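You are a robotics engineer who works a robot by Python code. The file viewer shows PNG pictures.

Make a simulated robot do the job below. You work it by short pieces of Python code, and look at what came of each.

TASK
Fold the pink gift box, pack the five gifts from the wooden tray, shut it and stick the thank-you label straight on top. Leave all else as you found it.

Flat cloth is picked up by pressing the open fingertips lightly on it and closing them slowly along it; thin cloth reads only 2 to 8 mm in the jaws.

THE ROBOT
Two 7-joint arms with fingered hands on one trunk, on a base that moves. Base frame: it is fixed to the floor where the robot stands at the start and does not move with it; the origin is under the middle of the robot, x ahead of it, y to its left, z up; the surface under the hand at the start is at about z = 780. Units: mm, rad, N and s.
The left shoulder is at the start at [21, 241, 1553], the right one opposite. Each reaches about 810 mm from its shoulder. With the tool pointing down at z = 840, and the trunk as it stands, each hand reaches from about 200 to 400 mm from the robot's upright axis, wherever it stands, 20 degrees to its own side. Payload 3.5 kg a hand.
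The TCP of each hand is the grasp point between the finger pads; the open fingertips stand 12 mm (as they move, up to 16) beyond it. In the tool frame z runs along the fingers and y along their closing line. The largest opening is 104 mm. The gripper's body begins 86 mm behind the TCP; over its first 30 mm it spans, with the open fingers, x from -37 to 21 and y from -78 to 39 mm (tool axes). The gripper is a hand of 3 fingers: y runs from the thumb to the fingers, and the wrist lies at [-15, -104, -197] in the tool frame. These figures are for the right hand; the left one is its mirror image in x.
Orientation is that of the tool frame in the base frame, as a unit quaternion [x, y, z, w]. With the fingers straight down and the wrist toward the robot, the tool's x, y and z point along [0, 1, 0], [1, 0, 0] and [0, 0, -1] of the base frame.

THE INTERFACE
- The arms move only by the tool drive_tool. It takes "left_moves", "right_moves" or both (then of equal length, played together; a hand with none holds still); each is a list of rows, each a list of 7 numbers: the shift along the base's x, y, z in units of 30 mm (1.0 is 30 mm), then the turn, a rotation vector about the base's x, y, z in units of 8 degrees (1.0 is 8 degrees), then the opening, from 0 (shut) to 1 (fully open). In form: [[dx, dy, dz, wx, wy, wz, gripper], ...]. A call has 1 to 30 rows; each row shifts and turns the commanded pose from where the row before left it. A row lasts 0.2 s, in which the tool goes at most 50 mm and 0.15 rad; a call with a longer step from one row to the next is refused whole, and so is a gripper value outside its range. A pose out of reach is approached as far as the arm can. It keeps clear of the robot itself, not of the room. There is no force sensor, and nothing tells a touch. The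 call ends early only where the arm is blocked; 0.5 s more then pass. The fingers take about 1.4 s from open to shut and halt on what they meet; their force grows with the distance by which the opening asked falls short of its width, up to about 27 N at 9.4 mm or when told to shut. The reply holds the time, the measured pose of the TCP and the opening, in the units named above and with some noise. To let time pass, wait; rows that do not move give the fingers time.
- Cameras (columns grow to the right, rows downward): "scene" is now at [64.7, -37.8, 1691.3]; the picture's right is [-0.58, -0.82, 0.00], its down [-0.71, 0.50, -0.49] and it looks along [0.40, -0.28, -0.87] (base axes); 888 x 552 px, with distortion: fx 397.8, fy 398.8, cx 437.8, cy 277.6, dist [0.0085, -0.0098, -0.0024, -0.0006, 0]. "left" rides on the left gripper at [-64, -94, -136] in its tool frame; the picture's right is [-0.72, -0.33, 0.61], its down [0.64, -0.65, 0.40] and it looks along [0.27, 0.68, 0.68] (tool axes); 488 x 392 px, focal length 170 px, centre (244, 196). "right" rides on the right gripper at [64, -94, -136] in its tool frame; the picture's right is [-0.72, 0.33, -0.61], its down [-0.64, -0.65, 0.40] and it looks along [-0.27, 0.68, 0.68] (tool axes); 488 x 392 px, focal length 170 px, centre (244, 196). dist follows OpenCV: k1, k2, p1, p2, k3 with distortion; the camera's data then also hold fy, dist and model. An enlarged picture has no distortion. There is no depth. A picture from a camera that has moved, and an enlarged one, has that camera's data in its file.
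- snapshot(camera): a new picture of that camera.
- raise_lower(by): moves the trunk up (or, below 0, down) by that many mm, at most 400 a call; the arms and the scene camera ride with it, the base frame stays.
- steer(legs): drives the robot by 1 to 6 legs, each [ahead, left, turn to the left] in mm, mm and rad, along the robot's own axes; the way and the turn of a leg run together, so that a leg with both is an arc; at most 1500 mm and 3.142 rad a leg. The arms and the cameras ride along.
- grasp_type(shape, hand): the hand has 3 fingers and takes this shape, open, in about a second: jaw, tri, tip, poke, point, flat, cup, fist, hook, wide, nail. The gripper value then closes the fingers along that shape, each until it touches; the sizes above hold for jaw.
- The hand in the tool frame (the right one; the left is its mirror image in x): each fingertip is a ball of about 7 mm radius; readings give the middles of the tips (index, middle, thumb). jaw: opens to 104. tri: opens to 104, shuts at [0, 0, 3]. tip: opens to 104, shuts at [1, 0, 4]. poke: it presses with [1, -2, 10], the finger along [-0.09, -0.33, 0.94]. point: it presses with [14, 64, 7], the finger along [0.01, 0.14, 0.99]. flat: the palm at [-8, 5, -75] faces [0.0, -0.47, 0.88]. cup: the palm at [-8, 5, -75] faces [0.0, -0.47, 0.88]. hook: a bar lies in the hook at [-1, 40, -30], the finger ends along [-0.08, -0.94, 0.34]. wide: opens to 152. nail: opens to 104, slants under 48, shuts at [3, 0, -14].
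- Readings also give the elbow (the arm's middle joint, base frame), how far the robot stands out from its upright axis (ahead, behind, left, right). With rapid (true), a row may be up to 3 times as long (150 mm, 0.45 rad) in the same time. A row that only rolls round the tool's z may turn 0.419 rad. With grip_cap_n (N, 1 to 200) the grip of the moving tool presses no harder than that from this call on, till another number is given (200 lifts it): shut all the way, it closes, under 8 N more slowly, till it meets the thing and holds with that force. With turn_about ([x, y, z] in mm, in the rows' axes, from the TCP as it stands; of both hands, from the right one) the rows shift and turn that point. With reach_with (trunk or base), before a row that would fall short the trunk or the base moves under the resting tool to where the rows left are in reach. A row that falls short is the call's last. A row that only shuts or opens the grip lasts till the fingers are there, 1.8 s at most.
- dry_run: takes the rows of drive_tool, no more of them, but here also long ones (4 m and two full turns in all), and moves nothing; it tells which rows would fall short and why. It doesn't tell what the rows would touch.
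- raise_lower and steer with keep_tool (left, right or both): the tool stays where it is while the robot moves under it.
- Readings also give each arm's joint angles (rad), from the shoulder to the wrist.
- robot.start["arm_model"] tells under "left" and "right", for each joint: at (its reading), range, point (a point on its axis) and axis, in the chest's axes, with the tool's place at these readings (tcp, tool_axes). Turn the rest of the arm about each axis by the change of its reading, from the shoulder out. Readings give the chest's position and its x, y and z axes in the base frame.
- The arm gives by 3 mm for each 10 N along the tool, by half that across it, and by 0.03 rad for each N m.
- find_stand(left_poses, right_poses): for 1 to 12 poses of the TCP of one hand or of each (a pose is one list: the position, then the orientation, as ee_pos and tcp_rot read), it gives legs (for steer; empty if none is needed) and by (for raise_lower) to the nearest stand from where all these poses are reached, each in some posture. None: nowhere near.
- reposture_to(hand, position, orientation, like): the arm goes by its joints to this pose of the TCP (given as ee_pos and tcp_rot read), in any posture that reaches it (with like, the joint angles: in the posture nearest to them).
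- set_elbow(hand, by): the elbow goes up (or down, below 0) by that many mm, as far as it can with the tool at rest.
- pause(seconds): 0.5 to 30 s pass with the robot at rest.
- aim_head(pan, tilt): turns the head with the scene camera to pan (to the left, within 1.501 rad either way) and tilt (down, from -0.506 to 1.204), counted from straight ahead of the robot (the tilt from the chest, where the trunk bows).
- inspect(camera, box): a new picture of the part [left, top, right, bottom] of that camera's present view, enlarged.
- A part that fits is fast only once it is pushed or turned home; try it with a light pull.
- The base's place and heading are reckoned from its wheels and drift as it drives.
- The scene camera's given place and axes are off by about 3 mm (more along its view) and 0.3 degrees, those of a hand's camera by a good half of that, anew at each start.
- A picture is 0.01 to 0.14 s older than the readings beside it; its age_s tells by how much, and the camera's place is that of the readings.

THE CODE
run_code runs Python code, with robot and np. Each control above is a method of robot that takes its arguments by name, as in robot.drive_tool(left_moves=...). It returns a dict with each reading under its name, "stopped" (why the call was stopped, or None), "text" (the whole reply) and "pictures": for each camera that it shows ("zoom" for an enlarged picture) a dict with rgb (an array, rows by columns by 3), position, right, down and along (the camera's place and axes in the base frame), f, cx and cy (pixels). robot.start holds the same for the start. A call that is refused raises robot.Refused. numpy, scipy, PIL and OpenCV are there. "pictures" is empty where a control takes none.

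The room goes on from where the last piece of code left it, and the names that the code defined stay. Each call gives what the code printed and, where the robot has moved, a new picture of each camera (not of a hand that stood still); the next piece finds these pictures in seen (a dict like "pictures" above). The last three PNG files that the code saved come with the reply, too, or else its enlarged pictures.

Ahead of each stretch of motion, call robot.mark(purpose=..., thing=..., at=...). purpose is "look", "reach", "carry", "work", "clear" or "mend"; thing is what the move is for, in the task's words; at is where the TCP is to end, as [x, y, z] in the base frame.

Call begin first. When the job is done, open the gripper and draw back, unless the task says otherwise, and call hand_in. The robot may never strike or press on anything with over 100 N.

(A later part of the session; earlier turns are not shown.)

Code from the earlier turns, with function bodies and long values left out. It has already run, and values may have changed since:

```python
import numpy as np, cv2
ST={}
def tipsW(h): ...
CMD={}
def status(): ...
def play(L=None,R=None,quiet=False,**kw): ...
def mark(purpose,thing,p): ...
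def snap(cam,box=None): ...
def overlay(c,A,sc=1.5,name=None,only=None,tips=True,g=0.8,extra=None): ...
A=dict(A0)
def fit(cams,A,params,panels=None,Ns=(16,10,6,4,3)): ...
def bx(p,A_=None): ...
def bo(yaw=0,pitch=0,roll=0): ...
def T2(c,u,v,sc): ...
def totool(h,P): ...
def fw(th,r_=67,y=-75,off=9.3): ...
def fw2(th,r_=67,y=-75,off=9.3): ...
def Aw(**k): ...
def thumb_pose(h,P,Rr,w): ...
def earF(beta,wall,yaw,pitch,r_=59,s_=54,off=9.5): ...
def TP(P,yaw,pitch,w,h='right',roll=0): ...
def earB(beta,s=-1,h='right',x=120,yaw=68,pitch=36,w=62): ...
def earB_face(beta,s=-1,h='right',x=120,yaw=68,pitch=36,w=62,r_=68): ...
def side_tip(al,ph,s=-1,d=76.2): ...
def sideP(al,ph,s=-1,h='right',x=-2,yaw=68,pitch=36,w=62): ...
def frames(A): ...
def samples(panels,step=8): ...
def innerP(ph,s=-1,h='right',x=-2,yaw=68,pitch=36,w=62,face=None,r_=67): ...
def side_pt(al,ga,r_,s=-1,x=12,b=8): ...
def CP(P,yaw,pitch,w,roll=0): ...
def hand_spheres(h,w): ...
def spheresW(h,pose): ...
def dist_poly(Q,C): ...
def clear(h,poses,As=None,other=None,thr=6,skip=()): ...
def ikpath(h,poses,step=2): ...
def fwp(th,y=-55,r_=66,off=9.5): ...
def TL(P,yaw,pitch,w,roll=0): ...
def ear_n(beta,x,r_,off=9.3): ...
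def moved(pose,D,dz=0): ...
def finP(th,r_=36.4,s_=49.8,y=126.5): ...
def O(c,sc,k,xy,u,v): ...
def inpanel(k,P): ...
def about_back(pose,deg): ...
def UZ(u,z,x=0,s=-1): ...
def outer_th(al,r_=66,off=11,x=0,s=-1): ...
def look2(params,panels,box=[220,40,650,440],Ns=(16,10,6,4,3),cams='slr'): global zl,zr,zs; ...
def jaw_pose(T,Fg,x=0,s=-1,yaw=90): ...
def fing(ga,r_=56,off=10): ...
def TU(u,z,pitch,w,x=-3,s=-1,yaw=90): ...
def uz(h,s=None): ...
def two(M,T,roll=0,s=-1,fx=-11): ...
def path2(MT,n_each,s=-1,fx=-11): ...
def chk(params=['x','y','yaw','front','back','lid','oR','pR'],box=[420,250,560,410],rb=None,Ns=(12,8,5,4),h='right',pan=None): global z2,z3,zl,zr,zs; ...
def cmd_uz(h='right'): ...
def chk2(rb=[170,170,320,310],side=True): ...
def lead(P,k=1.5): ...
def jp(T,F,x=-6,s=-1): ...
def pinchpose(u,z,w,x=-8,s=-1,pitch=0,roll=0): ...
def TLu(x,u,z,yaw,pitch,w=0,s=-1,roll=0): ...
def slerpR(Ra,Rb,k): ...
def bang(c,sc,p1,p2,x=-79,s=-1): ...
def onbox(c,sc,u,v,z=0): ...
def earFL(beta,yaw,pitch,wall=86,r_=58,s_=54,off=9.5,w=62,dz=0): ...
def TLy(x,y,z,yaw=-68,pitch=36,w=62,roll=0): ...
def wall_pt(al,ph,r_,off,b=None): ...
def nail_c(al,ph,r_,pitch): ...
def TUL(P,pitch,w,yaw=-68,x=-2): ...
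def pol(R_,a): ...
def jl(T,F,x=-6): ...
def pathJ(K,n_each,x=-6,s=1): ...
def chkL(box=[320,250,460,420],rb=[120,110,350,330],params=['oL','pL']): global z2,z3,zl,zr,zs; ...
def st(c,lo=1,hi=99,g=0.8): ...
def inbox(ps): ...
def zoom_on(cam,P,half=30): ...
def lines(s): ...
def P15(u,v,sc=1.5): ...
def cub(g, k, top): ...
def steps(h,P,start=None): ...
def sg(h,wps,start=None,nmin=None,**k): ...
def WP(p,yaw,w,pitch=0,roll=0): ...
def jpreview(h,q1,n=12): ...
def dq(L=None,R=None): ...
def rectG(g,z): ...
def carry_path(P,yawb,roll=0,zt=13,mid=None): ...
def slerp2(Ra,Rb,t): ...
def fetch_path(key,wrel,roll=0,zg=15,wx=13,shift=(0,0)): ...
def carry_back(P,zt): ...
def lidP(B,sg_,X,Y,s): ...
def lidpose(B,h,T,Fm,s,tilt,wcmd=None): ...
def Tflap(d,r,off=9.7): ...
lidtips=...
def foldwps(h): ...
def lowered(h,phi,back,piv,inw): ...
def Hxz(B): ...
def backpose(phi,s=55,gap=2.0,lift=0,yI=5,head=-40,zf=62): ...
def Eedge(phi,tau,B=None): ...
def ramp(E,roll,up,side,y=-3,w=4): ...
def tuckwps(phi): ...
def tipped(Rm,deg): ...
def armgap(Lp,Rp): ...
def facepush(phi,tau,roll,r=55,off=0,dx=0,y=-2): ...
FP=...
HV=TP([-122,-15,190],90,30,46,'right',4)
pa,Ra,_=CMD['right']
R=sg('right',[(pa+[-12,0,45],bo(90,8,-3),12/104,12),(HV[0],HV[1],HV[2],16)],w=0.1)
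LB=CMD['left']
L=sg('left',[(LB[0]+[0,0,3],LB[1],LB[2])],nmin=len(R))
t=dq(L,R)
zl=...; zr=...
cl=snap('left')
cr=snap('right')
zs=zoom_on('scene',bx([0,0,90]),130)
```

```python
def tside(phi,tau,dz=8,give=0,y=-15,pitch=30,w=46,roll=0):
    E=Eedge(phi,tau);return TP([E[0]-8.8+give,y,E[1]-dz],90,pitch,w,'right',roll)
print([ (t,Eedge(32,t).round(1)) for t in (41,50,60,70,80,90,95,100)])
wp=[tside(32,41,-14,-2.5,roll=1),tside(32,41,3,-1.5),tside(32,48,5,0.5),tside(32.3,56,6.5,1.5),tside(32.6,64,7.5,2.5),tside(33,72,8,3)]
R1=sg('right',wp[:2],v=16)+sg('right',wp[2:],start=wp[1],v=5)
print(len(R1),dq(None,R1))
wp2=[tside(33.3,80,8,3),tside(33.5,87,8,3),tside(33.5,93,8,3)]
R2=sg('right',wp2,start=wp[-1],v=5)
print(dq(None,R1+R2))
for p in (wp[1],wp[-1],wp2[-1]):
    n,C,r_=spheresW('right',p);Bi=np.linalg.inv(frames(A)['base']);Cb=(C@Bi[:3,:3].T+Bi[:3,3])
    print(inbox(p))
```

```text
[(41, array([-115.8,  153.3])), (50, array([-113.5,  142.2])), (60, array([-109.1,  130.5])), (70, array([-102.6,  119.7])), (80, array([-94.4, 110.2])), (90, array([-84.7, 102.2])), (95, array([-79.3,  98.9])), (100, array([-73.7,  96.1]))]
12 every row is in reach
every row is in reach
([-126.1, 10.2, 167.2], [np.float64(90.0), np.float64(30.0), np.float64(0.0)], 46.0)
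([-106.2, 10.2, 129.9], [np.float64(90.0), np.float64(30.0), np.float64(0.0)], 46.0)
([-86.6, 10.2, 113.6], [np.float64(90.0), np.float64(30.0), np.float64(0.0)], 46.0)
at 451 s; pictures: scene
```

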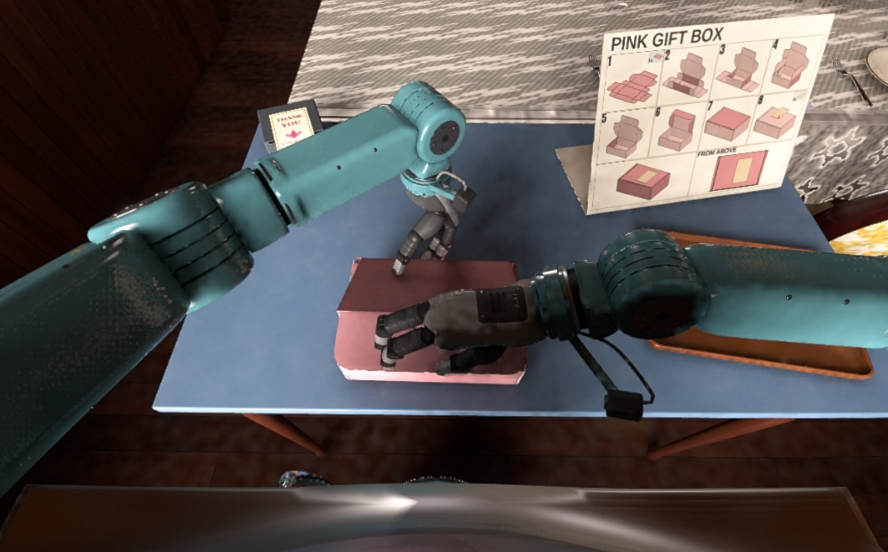

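```python
mark('work','tuck flap of the gift box',R1[-1][0])
play(None,R1,grip_cap_n=200)
def look(params=('x','y','yaw','lid','tuck'),only=('lid','tuck','front')):
    global zs,zl,zr
    zs=zoom_on('scene',bx([-20,0,90]),125);zl=snap('left');zr=zoom_on('right',bx([-80,0,110]),90)
    fit([zs,zl,zr],A,list(params),['lid','tuck','front','back','oL','oR'])
    phi=180-A['back']-A['lid'];print('phi',round(phi,1),'E',Eedge(phi,A['tuck']).round(1))
    overlay(zs,A,1.2,'a.png',only=list(only)+['oL','oR']);overlay(zl,A,2,'b.png',only=only);overlay(zr,A,2,'c.png',only=only)
    for h in ('left','right'): print(h,[(np.linalg.inv(frames(A)['base'])@np.r_[t,1])[:3].round(1) for t in tipsW(h)])
A0=dict(A);A.update(tuck=70,lid=180-A['back']-32.5)
look()
```

```text
["right joints allow a turn about the tool's z of: [0.524, 0.0]"]
left at [ 85.  -87.5  88.8] err [0.6 0.3 0.3] rot [ 0.1 -0.3  0.2] w 75.6 q [ 1.17  0.03 -1.22  1.06  0.98 -1.64  0.22]
right at [-100.9 -102.3  132.1] err [-2.5 -2.   2.2] rot [ 0.1  0.2 -0.3] w 45.9 q [ 1.    0.8  -1.63  2.17  1.23 -0.26 -0.38]
{'x': 8.6, 'y': -114.8, 'yaw': -0.9, 'lid': 64.1, 'tuck': 61.1} n [169, 38, 45] rms 0.56
phi 33.3 E [-107.2  133.9]
left [array([96.6,  2.6, 56.6]), array([108.1,  15.8,  56.8]), array([ 48.1,  51.9, 116.2])]
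right [array([-114.9,   39. ,  143.9]), array([-98.2,  38.6, 143.3]), array([-110.2,  -14.6,  114.1])]
at 454 s; pictures: scene, right, a.png, b.png, c.png
```

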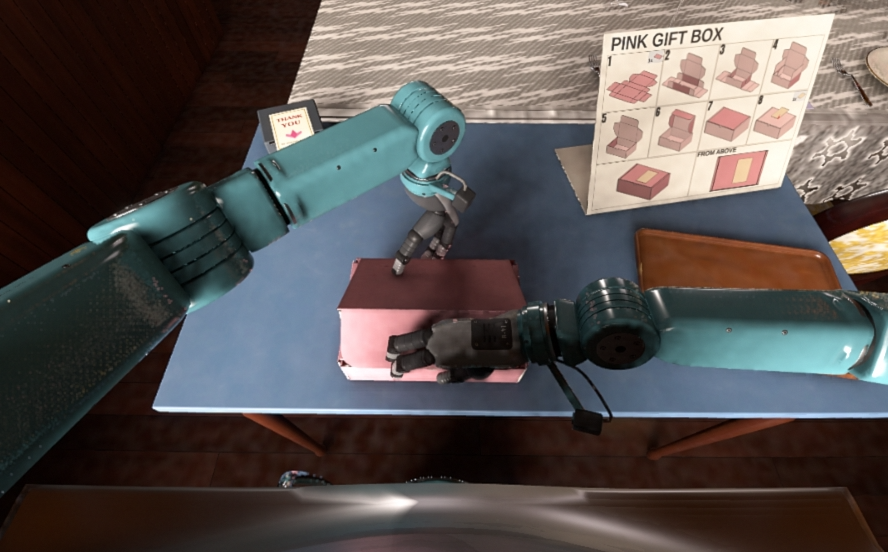

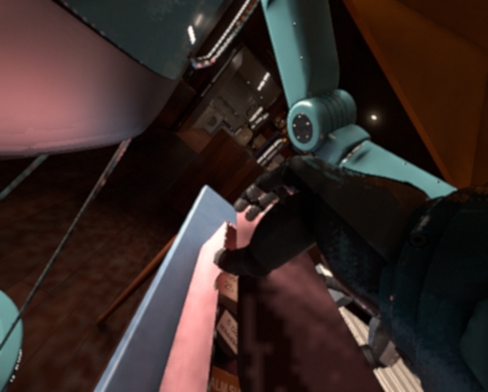

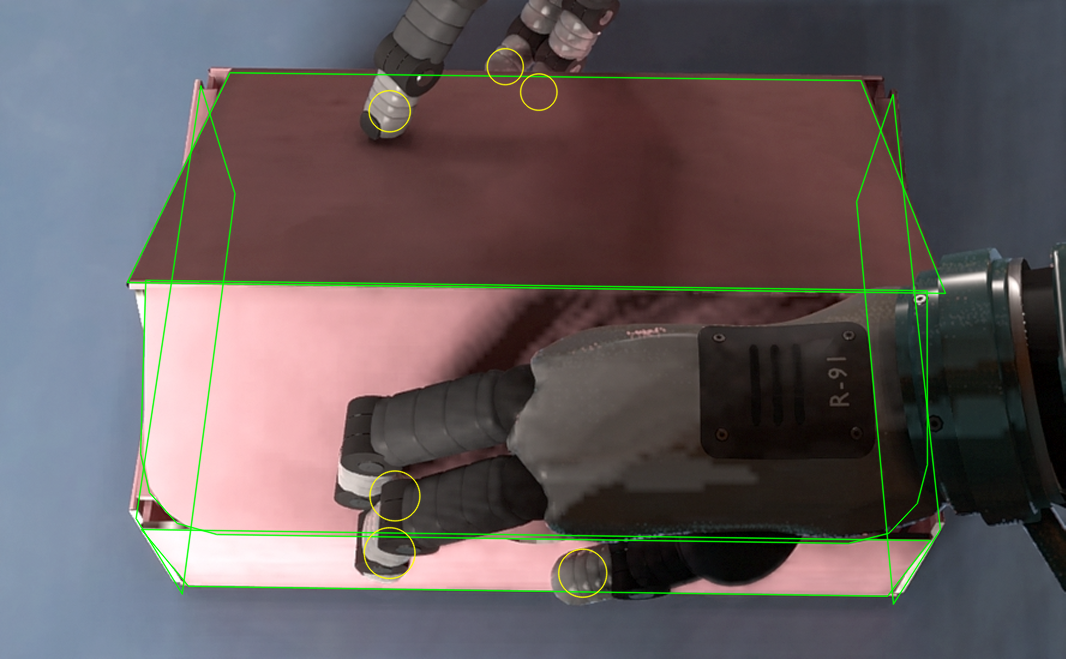

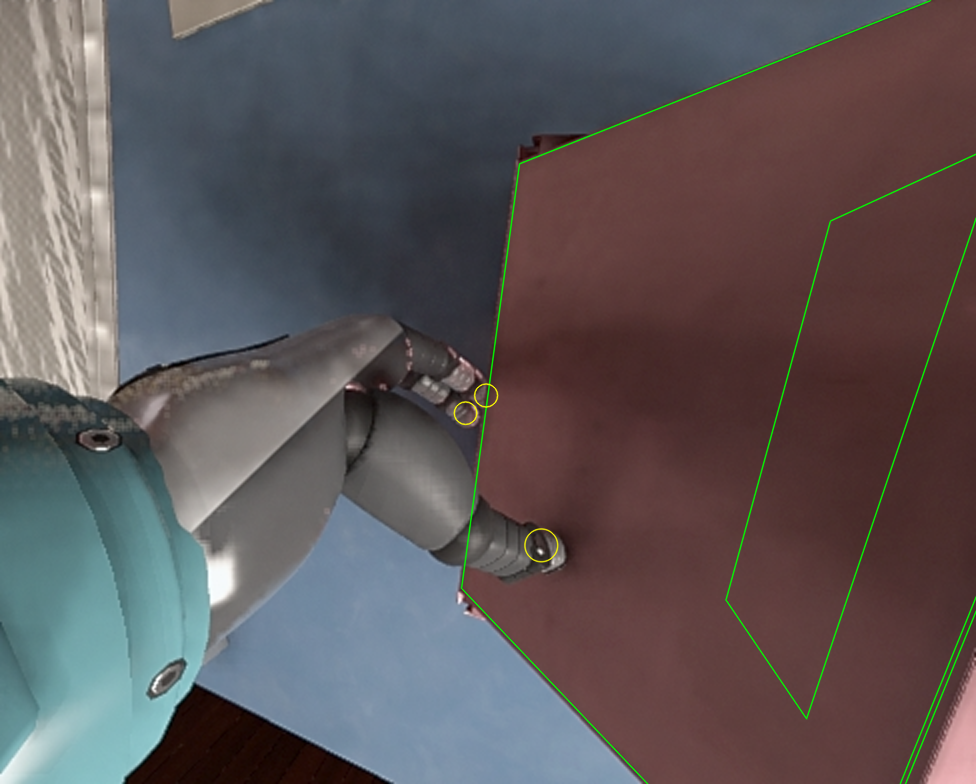

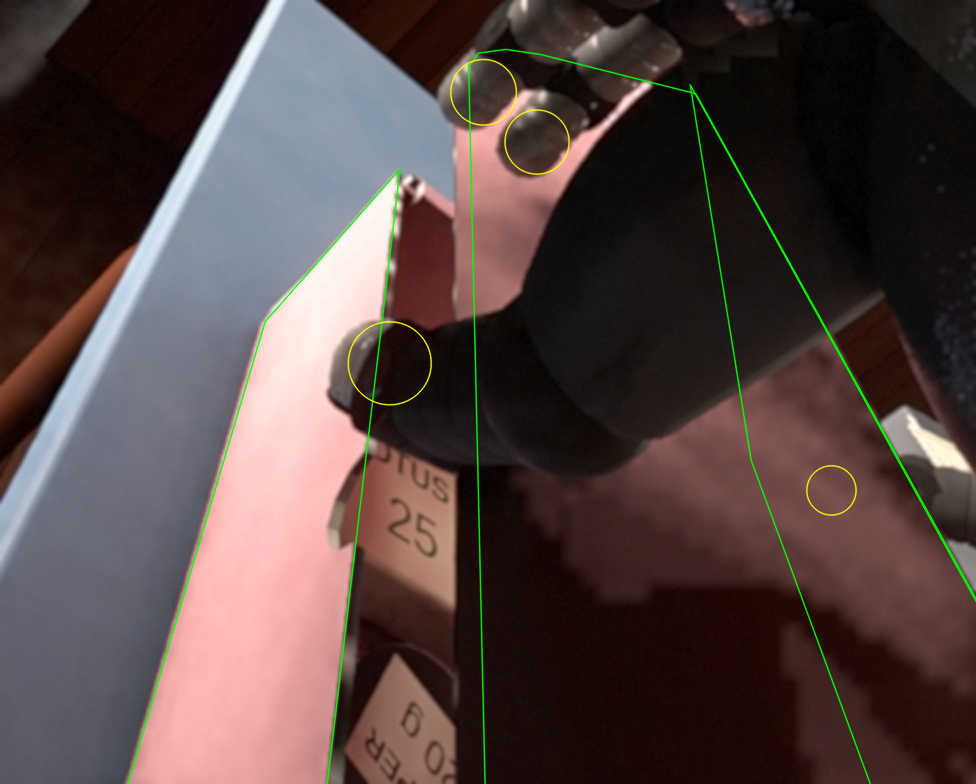

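```python
def edges(phi,taus): return [[bx([Eedge(phi,t)[0],y,Eedge(phi,t)[1]]) for y in (-90,90)] for t in taus]
overlay(zr,A,2,'c.png',only=['front'],extra=edges(33.3,(60,65,70,75)),g=0.55)
z1=zoom_on('scene',bx([-75,110,120]),40);z2=zoom_on('scene',bx([-75,-110,120]),40)
B=dict(A);B['tuck']=68
overlay(z1,B,1,'a.png',only=['tuck','front','lid']);overlay(z2,B,1,'b.png',only=['tuck','front','lid'])
```

```text
at 454 s; pictures: c.png, a.png, b.png
```

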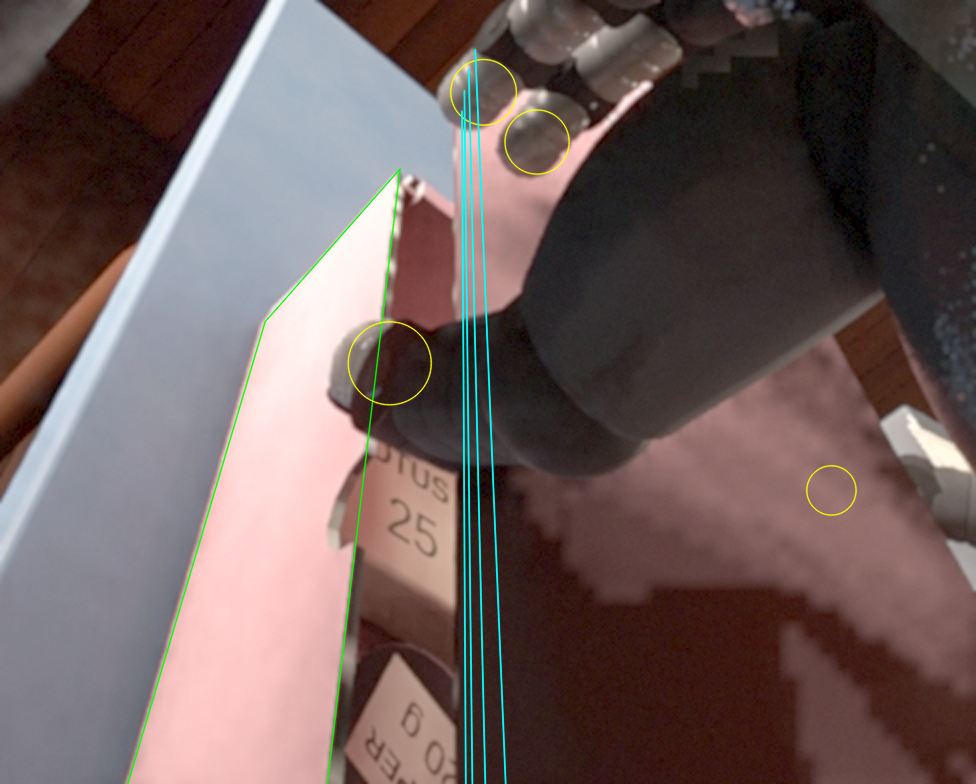

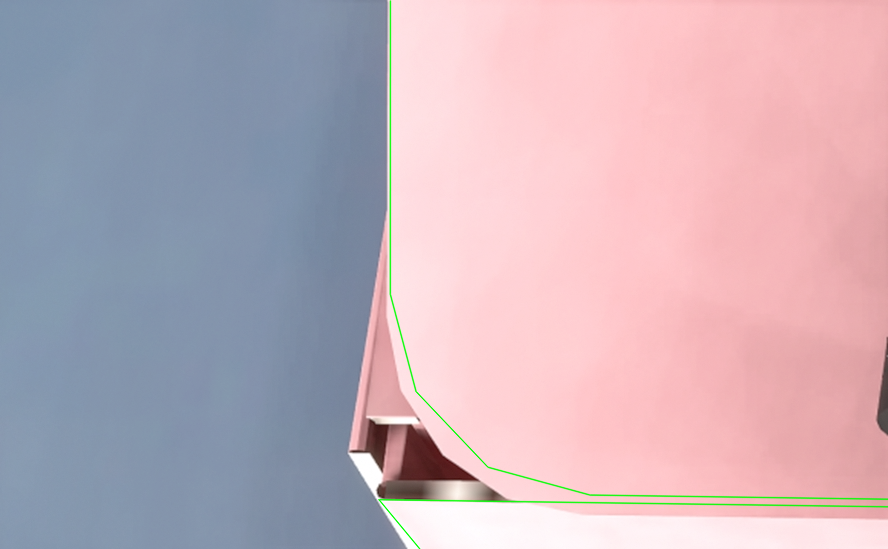

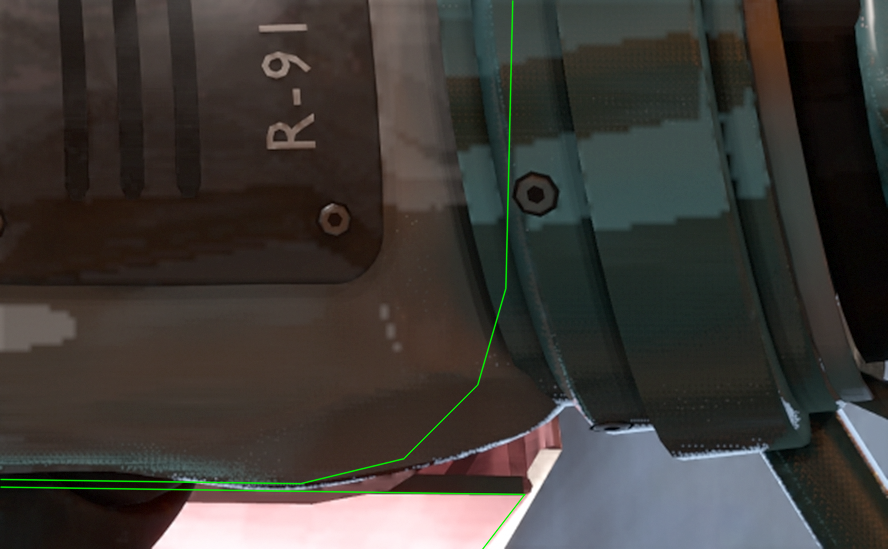

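```python
A['tuck']=68
wp2=[tside(33.3,80,9,3.5),tside(33.5,87,9,4),tside(33.5,94,9,4)]
R2=sg('right',wp2,v=5)
print(len(R2),dq(None,R2),inbox(R2[-1]))
mark('work','tuck flap of the gift box',R2[-1][0])
play(None,R2)
A.update(tuck=92)
look()
```

```text
6 every row is in reach ([-84.6, 10.2, 111.9], [np.float64(90.0), np.float64(30.0), np.float64(0.0)], 46.0)
["right joints allow a turn about the tool's z of: [0.0, -1.396]"]
left at [ 85.2 -87.5  90.2] err [0.8 0.3 1.7] rot [ 0.2 -0.2  0.3] w 75.7 q [ 1.17  0.03 -1.22  1.06  0.98 -1.64  0.22]
right at [ -78.3 -102.5  111.8] err [-2.5  0.8 -0.1] rot [ 0.2  0.3 -0.1] w 45.8 q [ 1.04  0.77 -1.67  2.05  1.68 -0.23 -0.82]
{'x': 8.8, 'y': -115.5, 'yaw': -0.4, 'lid': 63.2, 'tuck': 91.1} n [158, 41, 69] rms 0.57
phi 34.2 E [-82.5 108.2]
left [array([96.4,  3.4, 57.8]), array([108.2,  15.8,  58.1]), array([ 48.5,  52.1, 117.8])]
right [array([-92.7,  40.4, 123.7]), array([-76. ,  40.2, 123. ]), array([-85.3, -13.5,  93.1])]
at 456 s; pictures: scene, right, a.png, b.png, c.png
```

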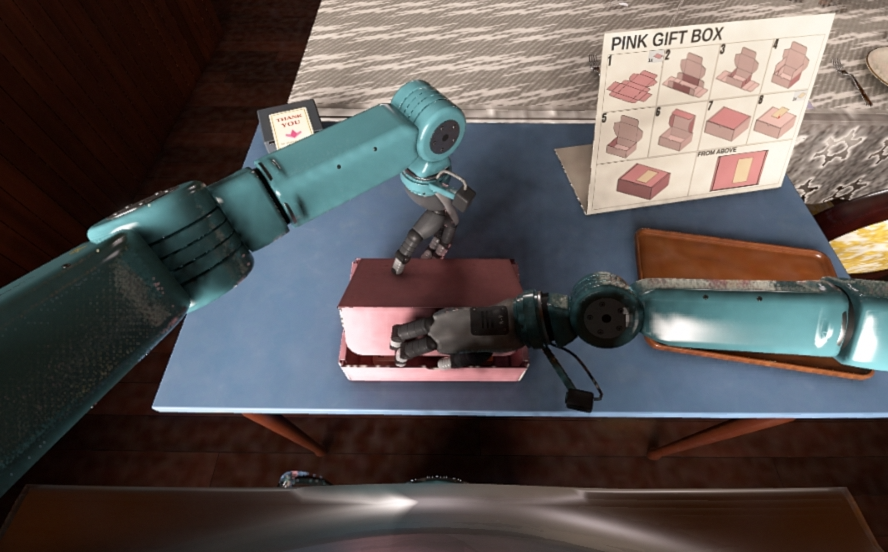

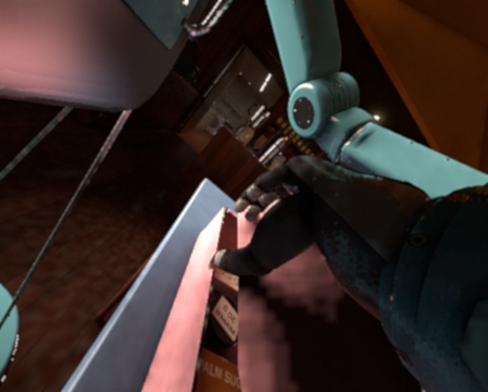

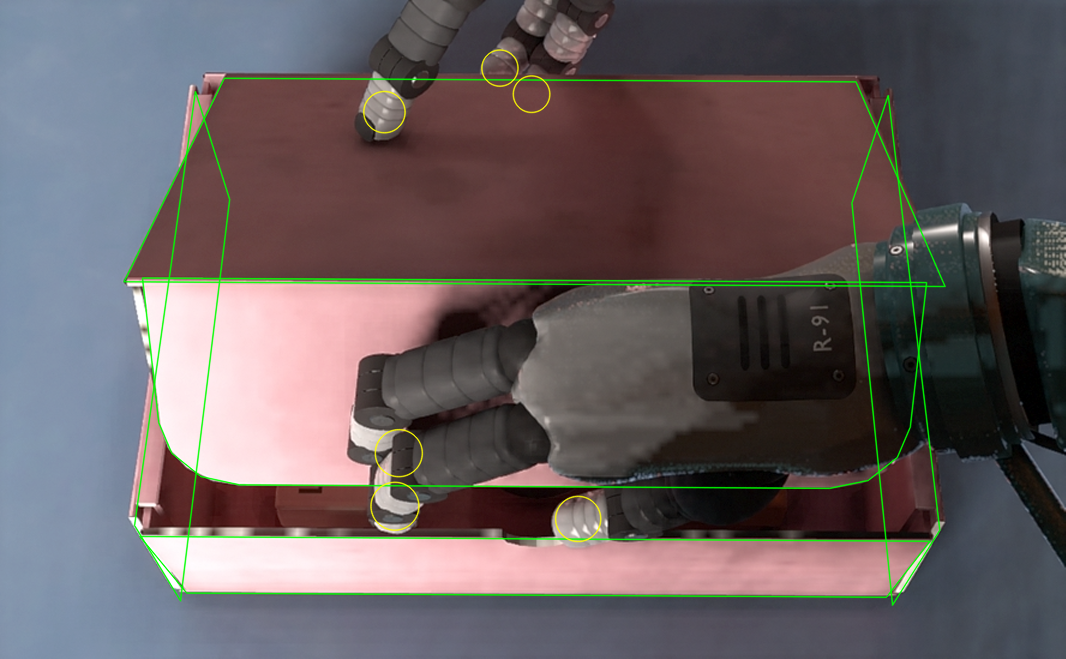

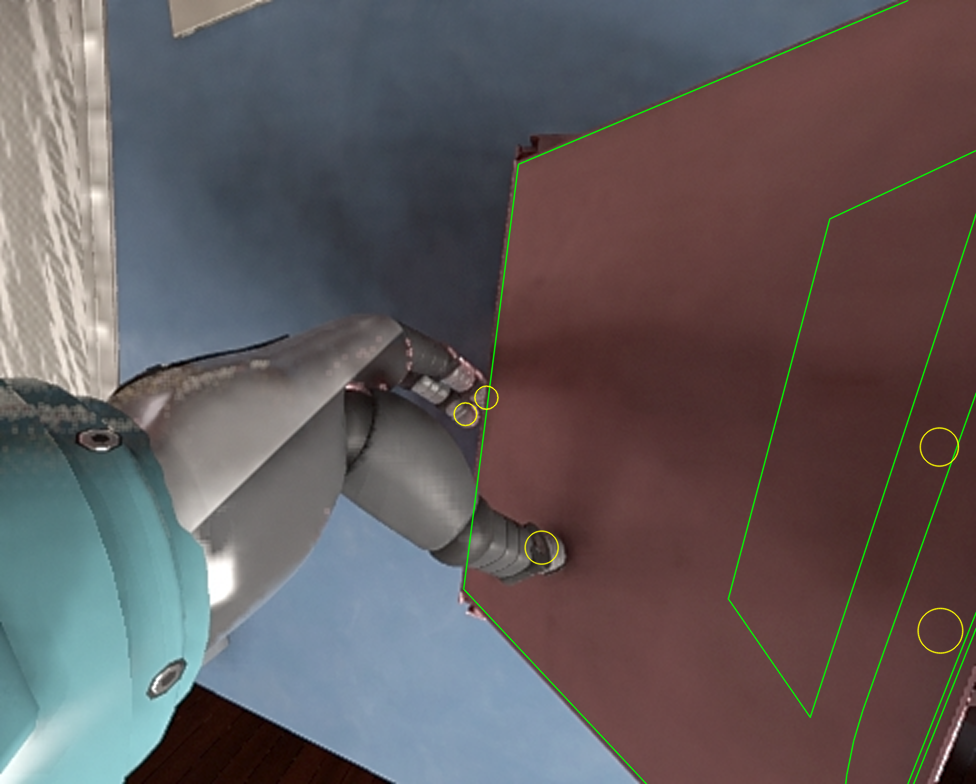

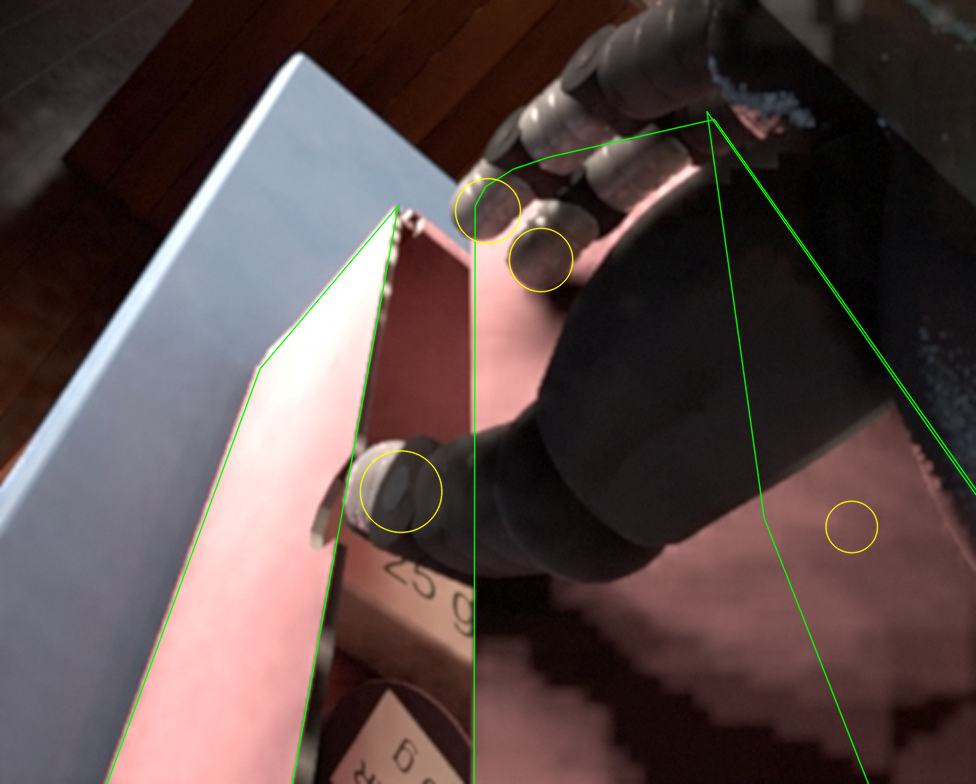

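```python
Bi=lambda: np.linalg.inv(frames(A)['base'])
def tob(P): return (Bi()@np.r_[P,1])[:3]
def MP(P,pitch,w,yaw=90,roll=0):
    Rm=bo(yaw,pitch,roll);return (bx(P)-Rm@np.array([-11,w/2+7,4]),Rm,w/104)
def facept(phi,tau,r,d):
    H=Hxz(A);a=np.radians(phi);C=H+159.5*np.array([-np.cos(a),np.sin(a)]);ps=np.radians(phi-tau)
    return C+r*np.array([-np.cos(ps),np.sin(ps)])+(2.7+d)*np.array([np.sin(ps),np.cos(ps)])
def rd(phi,tau,P):
    C=facept(phi,tau,0,0);ps=np.radians(phi-tau);v=np.array([P[0],P[2]])-C
    return v@[-np.cos(ps),np.sin(ps)],v@[np.sin(ps),np.cos(ps)]
p,Rm,g=CMD['right'];Mc=tob(p+Rm@np.array([-11,30,4]));Mm=tob(tipsW('right')[1])
print('cmd',Mc.round(1),rd(34.2,91.1,Mc),'meas',Mm.round(1),rd(34.2,91.1,Mm),inbox(CMD['right']),ST['right_fingertips'])
for phi in (34,31,28,25,22,20): print(phi,facept(phi,97,55,0.5).round(1),Eedge(phi,97).round(1))
def mface(phi,tau,r,pitch,w,d=0.5,y=40):
    q=facept(phi,tau,r,d);return MP([q[0],y,q[1]],pitch,w)
w1=[mface(34,95,55,20,36),mface(33.5,97,55,0,20)]
R1=sg('right',w1,v=5,w=0.09)
w2=[mface(28,97,53,-4,20),mface(22,97,48,-6,20)]
R2=sg('right',w2,start=w1[-1],v=6)
print(len(R1),dq(None,R1));print(dq(None,R1+R2))
print(inbox(CMD['left']));
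for s in (56,70,80):
  for ph in (34,28,22,10,0): 
    try: print(s,ph,inbox(backpose(ph,s)))
    except Exception as e: print(e)
```

```text
cmd [-73.4  39.5 123.5] (np.float64(54.243423554735905), np.float64(0.787012294793828)) meas [-76.   40.2 123. ] (np.float64(56.02531131343681), np.float64(2.675770302303459)) ([-84.7, 11.6, 111.9], [np.float64(89.5), np.float64(30.0), np.float64(-0.0)], 46.0) [[5.9, 30.1, 3.8], [-10.8, 29.8, 4.3], [-2.2, -31.8, 3.1]]
34 [-69. 119.] [-76.3 103.6]
31 [-71.  110.6] [-77.4  94.8]
28 [-72.5 102. ] [-78.1  86. ]
25 [-73.6  93.4] [-78.3  77.1]
22 [-74.2  84.8] [-78.1  68.3]
20 [-74.3  79. ] [-77.7  62.4]
6 every row is in reach
every row is in reach
([75.5, 28.2, 88.5], [np.float64(-40.8), np.float64(-40.3), np.float64(0.0)], 75.7)
56 34 ([79.5, 30.7, 92.4], [np.float64(-40.0), np.float64(-40.2), np.float64(0.0)], np.float64(75.3))
56 28 ([77.3, 32.5, 90.3], [np.float64(-40.0), np.float64(-35.9), np.float64(-0.0)], np.float64(77.0))
56 22 ([75.3, 34.2, 88.0], [np.float64(-40.0), np.float64(-31.8), np.float64(-0.0)], np.float64(78.5))
56 10 ([72.1, 36.8, 83.0], [np.float64(-40.0), np.float64(-23.9), np.float64(-0.0)], np.float64(80.5))
56 0 ([70.4, 38.3, 78.3], [np.float64(-40.0), np.float64(-17.6), np.float64(-0.0)], np.float64(81.0))
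70 34 ([73.6, 35.6, 96.3], [np.float64(-40.0), np.float64(-38.2), np.float64(0.0)], np.float64(92.0))
70 28 ([71.0, 37.8, 93.6], [np.float64(-40.0), np.float64(-33.7), np.float64(0.0)], np.float64(94.0))
70 22 ([68.7, 39.7, 90.7], [np.float64(-40.0), np.float64(-29.4), np.float64(-0.0)], np.float64(95.7))
70 10 ([65.2, 42.7, 84.2], [np.float64(-40.0), np.float64(-21.3), np.float64(-0.0)], np.float64(98.0))
70 0 ([63.3, 44.2, 78.3], [np.float64(-40.0), np.float64(-14.8), np.float64(-0.0)], np.float64(98.5))
80 34 ([69.4, 39.1, 99.1], [np.float64(-40.0), np.float64(-37.0), np.float64(-0.0)], np.float64(104.0))
80 28 ([66.6, 41.5, 96.0], [np.float64(-40.0), np.float64(-32.5), np.float64(-0.0)], np.float64(106.3))
80 22 ([64.1, 43.6, 92.6], [np.float64(-40.0), np.float64(-28.2), np.float64(0.0)], np.float64(108.2))
80 10 ([60.2, 46.8, 85.1], [np.float64(-40.0), np.float64(-19.9), np.float64(-0.0)], np.float64(110.7))
80 0 ([58.3, 48.5, 78.3], [np.float64(-40.0), np.float64(-13.3), np.float64(0.0)], np.float64(111.2))
at 456 s; pictures: scene
```

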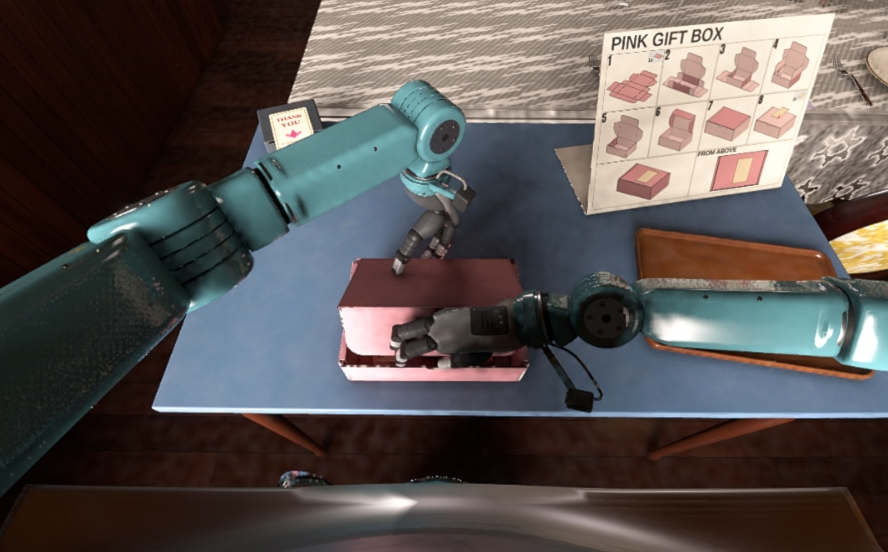

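```python
w1=[mface(34.2,93.5,54.5,21,38,d=0.8),mface(33.7,95,54,0,20,d=0.8)]
R1=sg('right',w1,v=5,w=0.09)
print(len(R1),dq(None,R1))
mark('work','tuck flap of the gift box',R1[-1][0])
play(None,R1)
A.update(tuck=95)
look()
print(rd(180-A['back']-A['lid'],A['tuck'],tob(tipsW('right')[1])))
```

```text
6 every row is in reach
["right joints allow a turn about the tool's z of: [0.524, -1.222]"]
left at [ 84.8 -87.7  89.9] err [0.4 0.1 1.4] rot [ 0.1 -0.2  0.2] w 74.0 q [ 1.17  0.03 -1.22  1.06  0.98 -1.64  0.22]
right at [-75.5 -91.1 126. ] err [-2.7  0.9  1.8] rot [0.2 0.1 0. ] w 20.0 q [ 1.26  0.48 -1.62  2.1   1.08 -0.9   0.08]
{'x': 8.6, 'y': -114.7, 'yaw': -0.8, 'lid': 63.3, 'tuck': 93.3} n [133, 37, 97] rms 0.85
phi 34.1 E [-80.2 106.3]
left [array([96.1,  3. , 57.6]), array([107.9,  15.5,  57.8]), array([ 48.1,  51.6, 117.4])]
right [array([-90.6,  38.2, 121.4]), array([-74.7,  39.8, 122.1]), array([-83.6,   7. , 123.7])]
(np.float64(55.65634531407598), np.float64(3.3366881587990274))
at 457 s; pictures: scene, right, a.png, b.png, c.png
```

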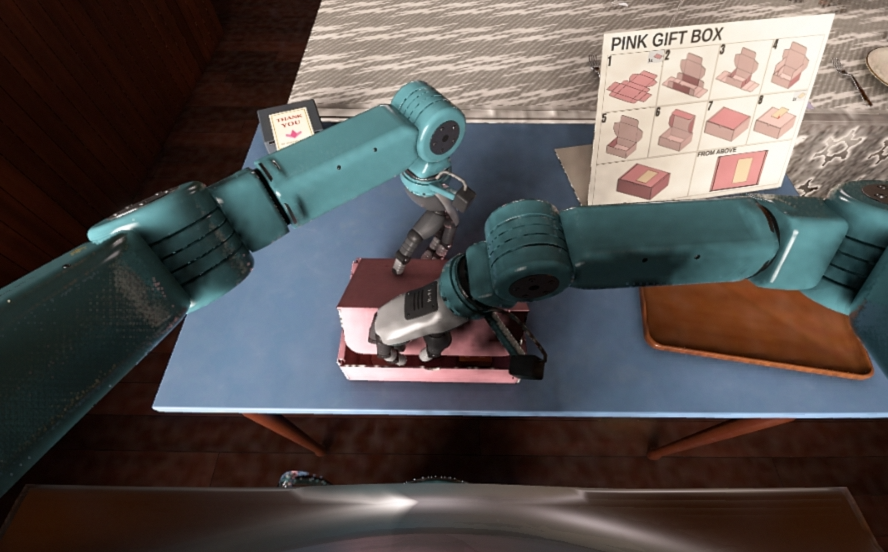

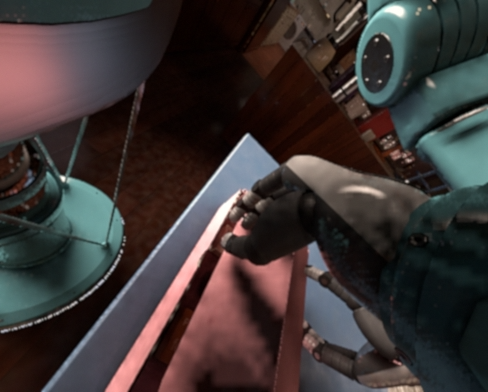

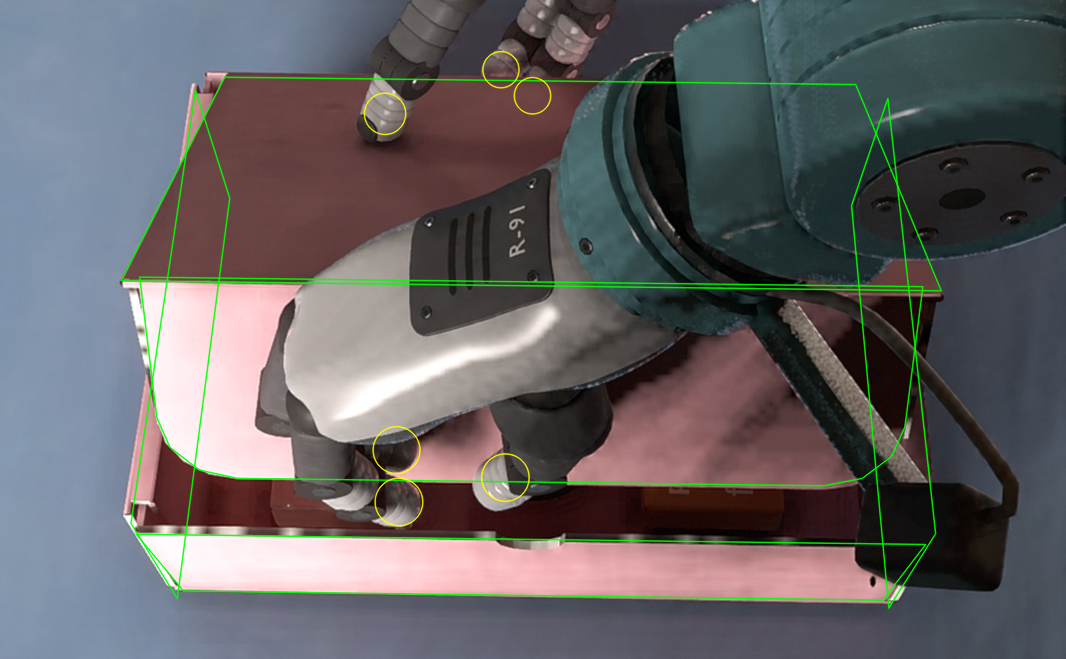

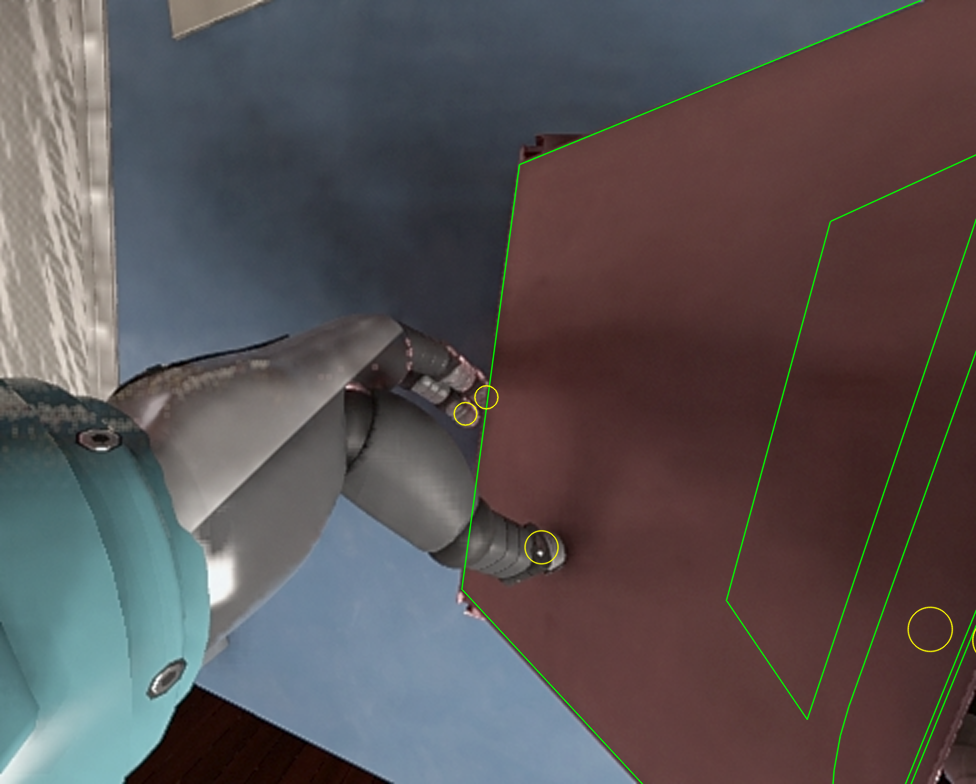

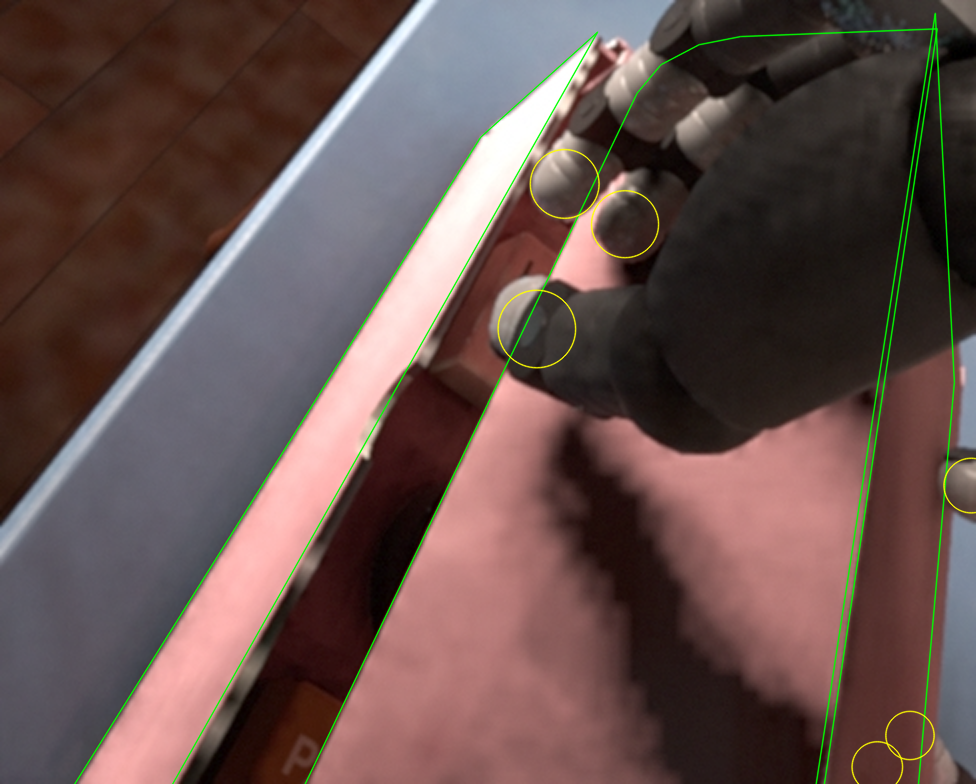

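```python
p,Rm,g=CMD['left'];w0=g*104
Tc=tob(p+Rm@np.array([0,-(w0/2+7.5),3]));Fc=tob(p+Rm@np.array([0,w0/2+7,4]));print(Tc,Fc)
H=Hxz(A);v0=np.array([Tc[0],Tc[2]])-H;hd=np.radians(inbox(CMD['left'])[1][0])
def lpush(dphi,ds=0):
    a=np.arctan2(v0[1],-v0[0])+np.radians(dphi);c=H+(np.linalg.norm(v0)+ds)*np.array([-np.cos(a),np.sin(a)])
    dh=(Fc[0]-c[0])/np.cos(hd);T=np.array([c[0],Fc[1]-dh*np.sin(hd),c[1]]);dz=Fc[2]-c[1]
    return TP(T,np.degrees(hd),np.degrees(np.arctan2(dz,dh))+0.6,np.hypot(dh,dz)-14.5,'left')
print(inbox(CMD['left']),inbox(lpush(0)),inbox(lpush(-12)))
n=8;L2=[];R2=[]
for k in range(1,n+1):
    u=k/n;L2.append(lpush(-12.5*u))
    R2.append(mface(33.7-11.2*u,95+1.5*min(1,2*u),54-3*u,-4*u,20,d=0.8))
print(steps('left',L2),steps('right',R2),inbox(R2[-1]),dq(L2,R2))
```

```text
[ 47.6   51.56 115.54] [99.58  7.42 56.47]
([75.5, 27.9, 88.5], [np.float64(-40.3), np.float64(-40.3), np.float64(0.0)], 75.7) ([74.8, 28.4, 87.9], [np.float64(-40.3), np.float64(-40.3), np.float64(-0.0)], np.float64(75.7)) ([71.1, 31.5, 83.2], [np.float64(-40.3), np.float64(-31.9), np.float64(-0.0)], np.float64(77.1))
(np.float64(1.9361423866827026), 0.01957152899515445) (np.float64(3.9738706435308537), 0.011324642883626581) ([-84.7, 23.3, 95.5], [np.float64(90.0), np.float64(-4.0), np.float64(0.0)], 20.0) every row is in reach
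at 457 s; pictures: scene
```

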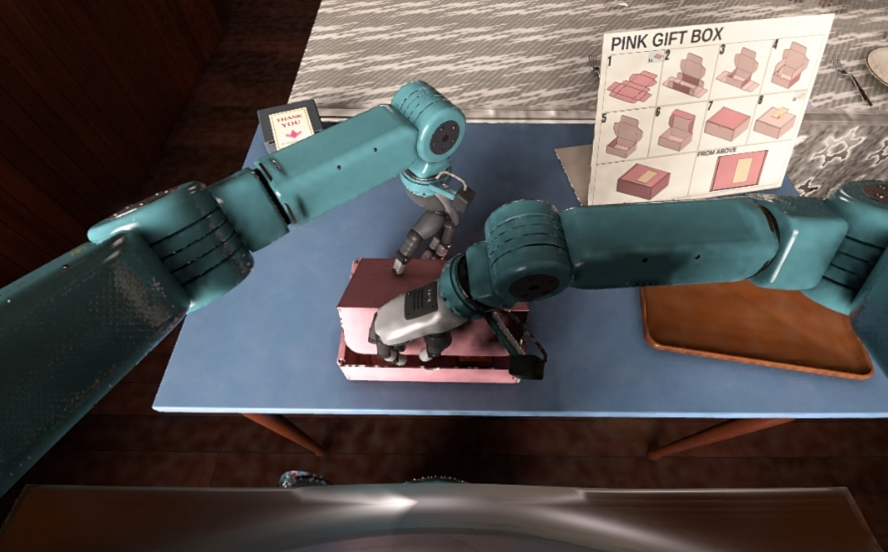

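```python
mark('work','lid of the gift box',R2[-1][0])
play(L2,R2)
A.update(lid=180-A['back']-23,tuck=95)
look()
print(rd(180-A['back']-A['lid'],A['tuck'],tob(tipsW('right')[1])))
```

```text
["left joints allow a turn about the tool's z of: [1.047, -1.571]", "right joints allow a turn about the tool's z of: [0.524, -0.349]"]
left at [ 79.6 -84.   87. ] err [-0.4 -0.   4.1] rot [0.3 0.1 0.4] w 75.3 q [ 1.1   0.16 -1.2   1.32  0.93 -1.57  0.31]
right at [-79.4 -90.6  96.9] err [-3.5 -0.4  1.4] rot [0.2 0.2 0.2] w 20.3 q [ 1.23  0.42 -1.66  2.04  1.03 -0.94  0.09]
{'x': 7.5, 'y': -114.0, 'yaw': -1.1, 'lid': 74.0, 'tuck': 98.5} n [137, 59, 89] rms 0.65
phi 23.4 E [-76.4  71.7]
left [array([96.8,  3.7, 59.8]), array([107. ,  16.3,  60.1]), array([ 40.7,  57. , 108.9])]
right [array([-93.6,  38. ,  92.1]), array([-77.2,  38. ,  92. ]), array([-87.4,   4.6,  95.2])]
(np.float64(52.58463024621102), np.float64(5.921795913831008))
at 460 s; pictures: scene, right, left, a.png, b.png, c.png
```

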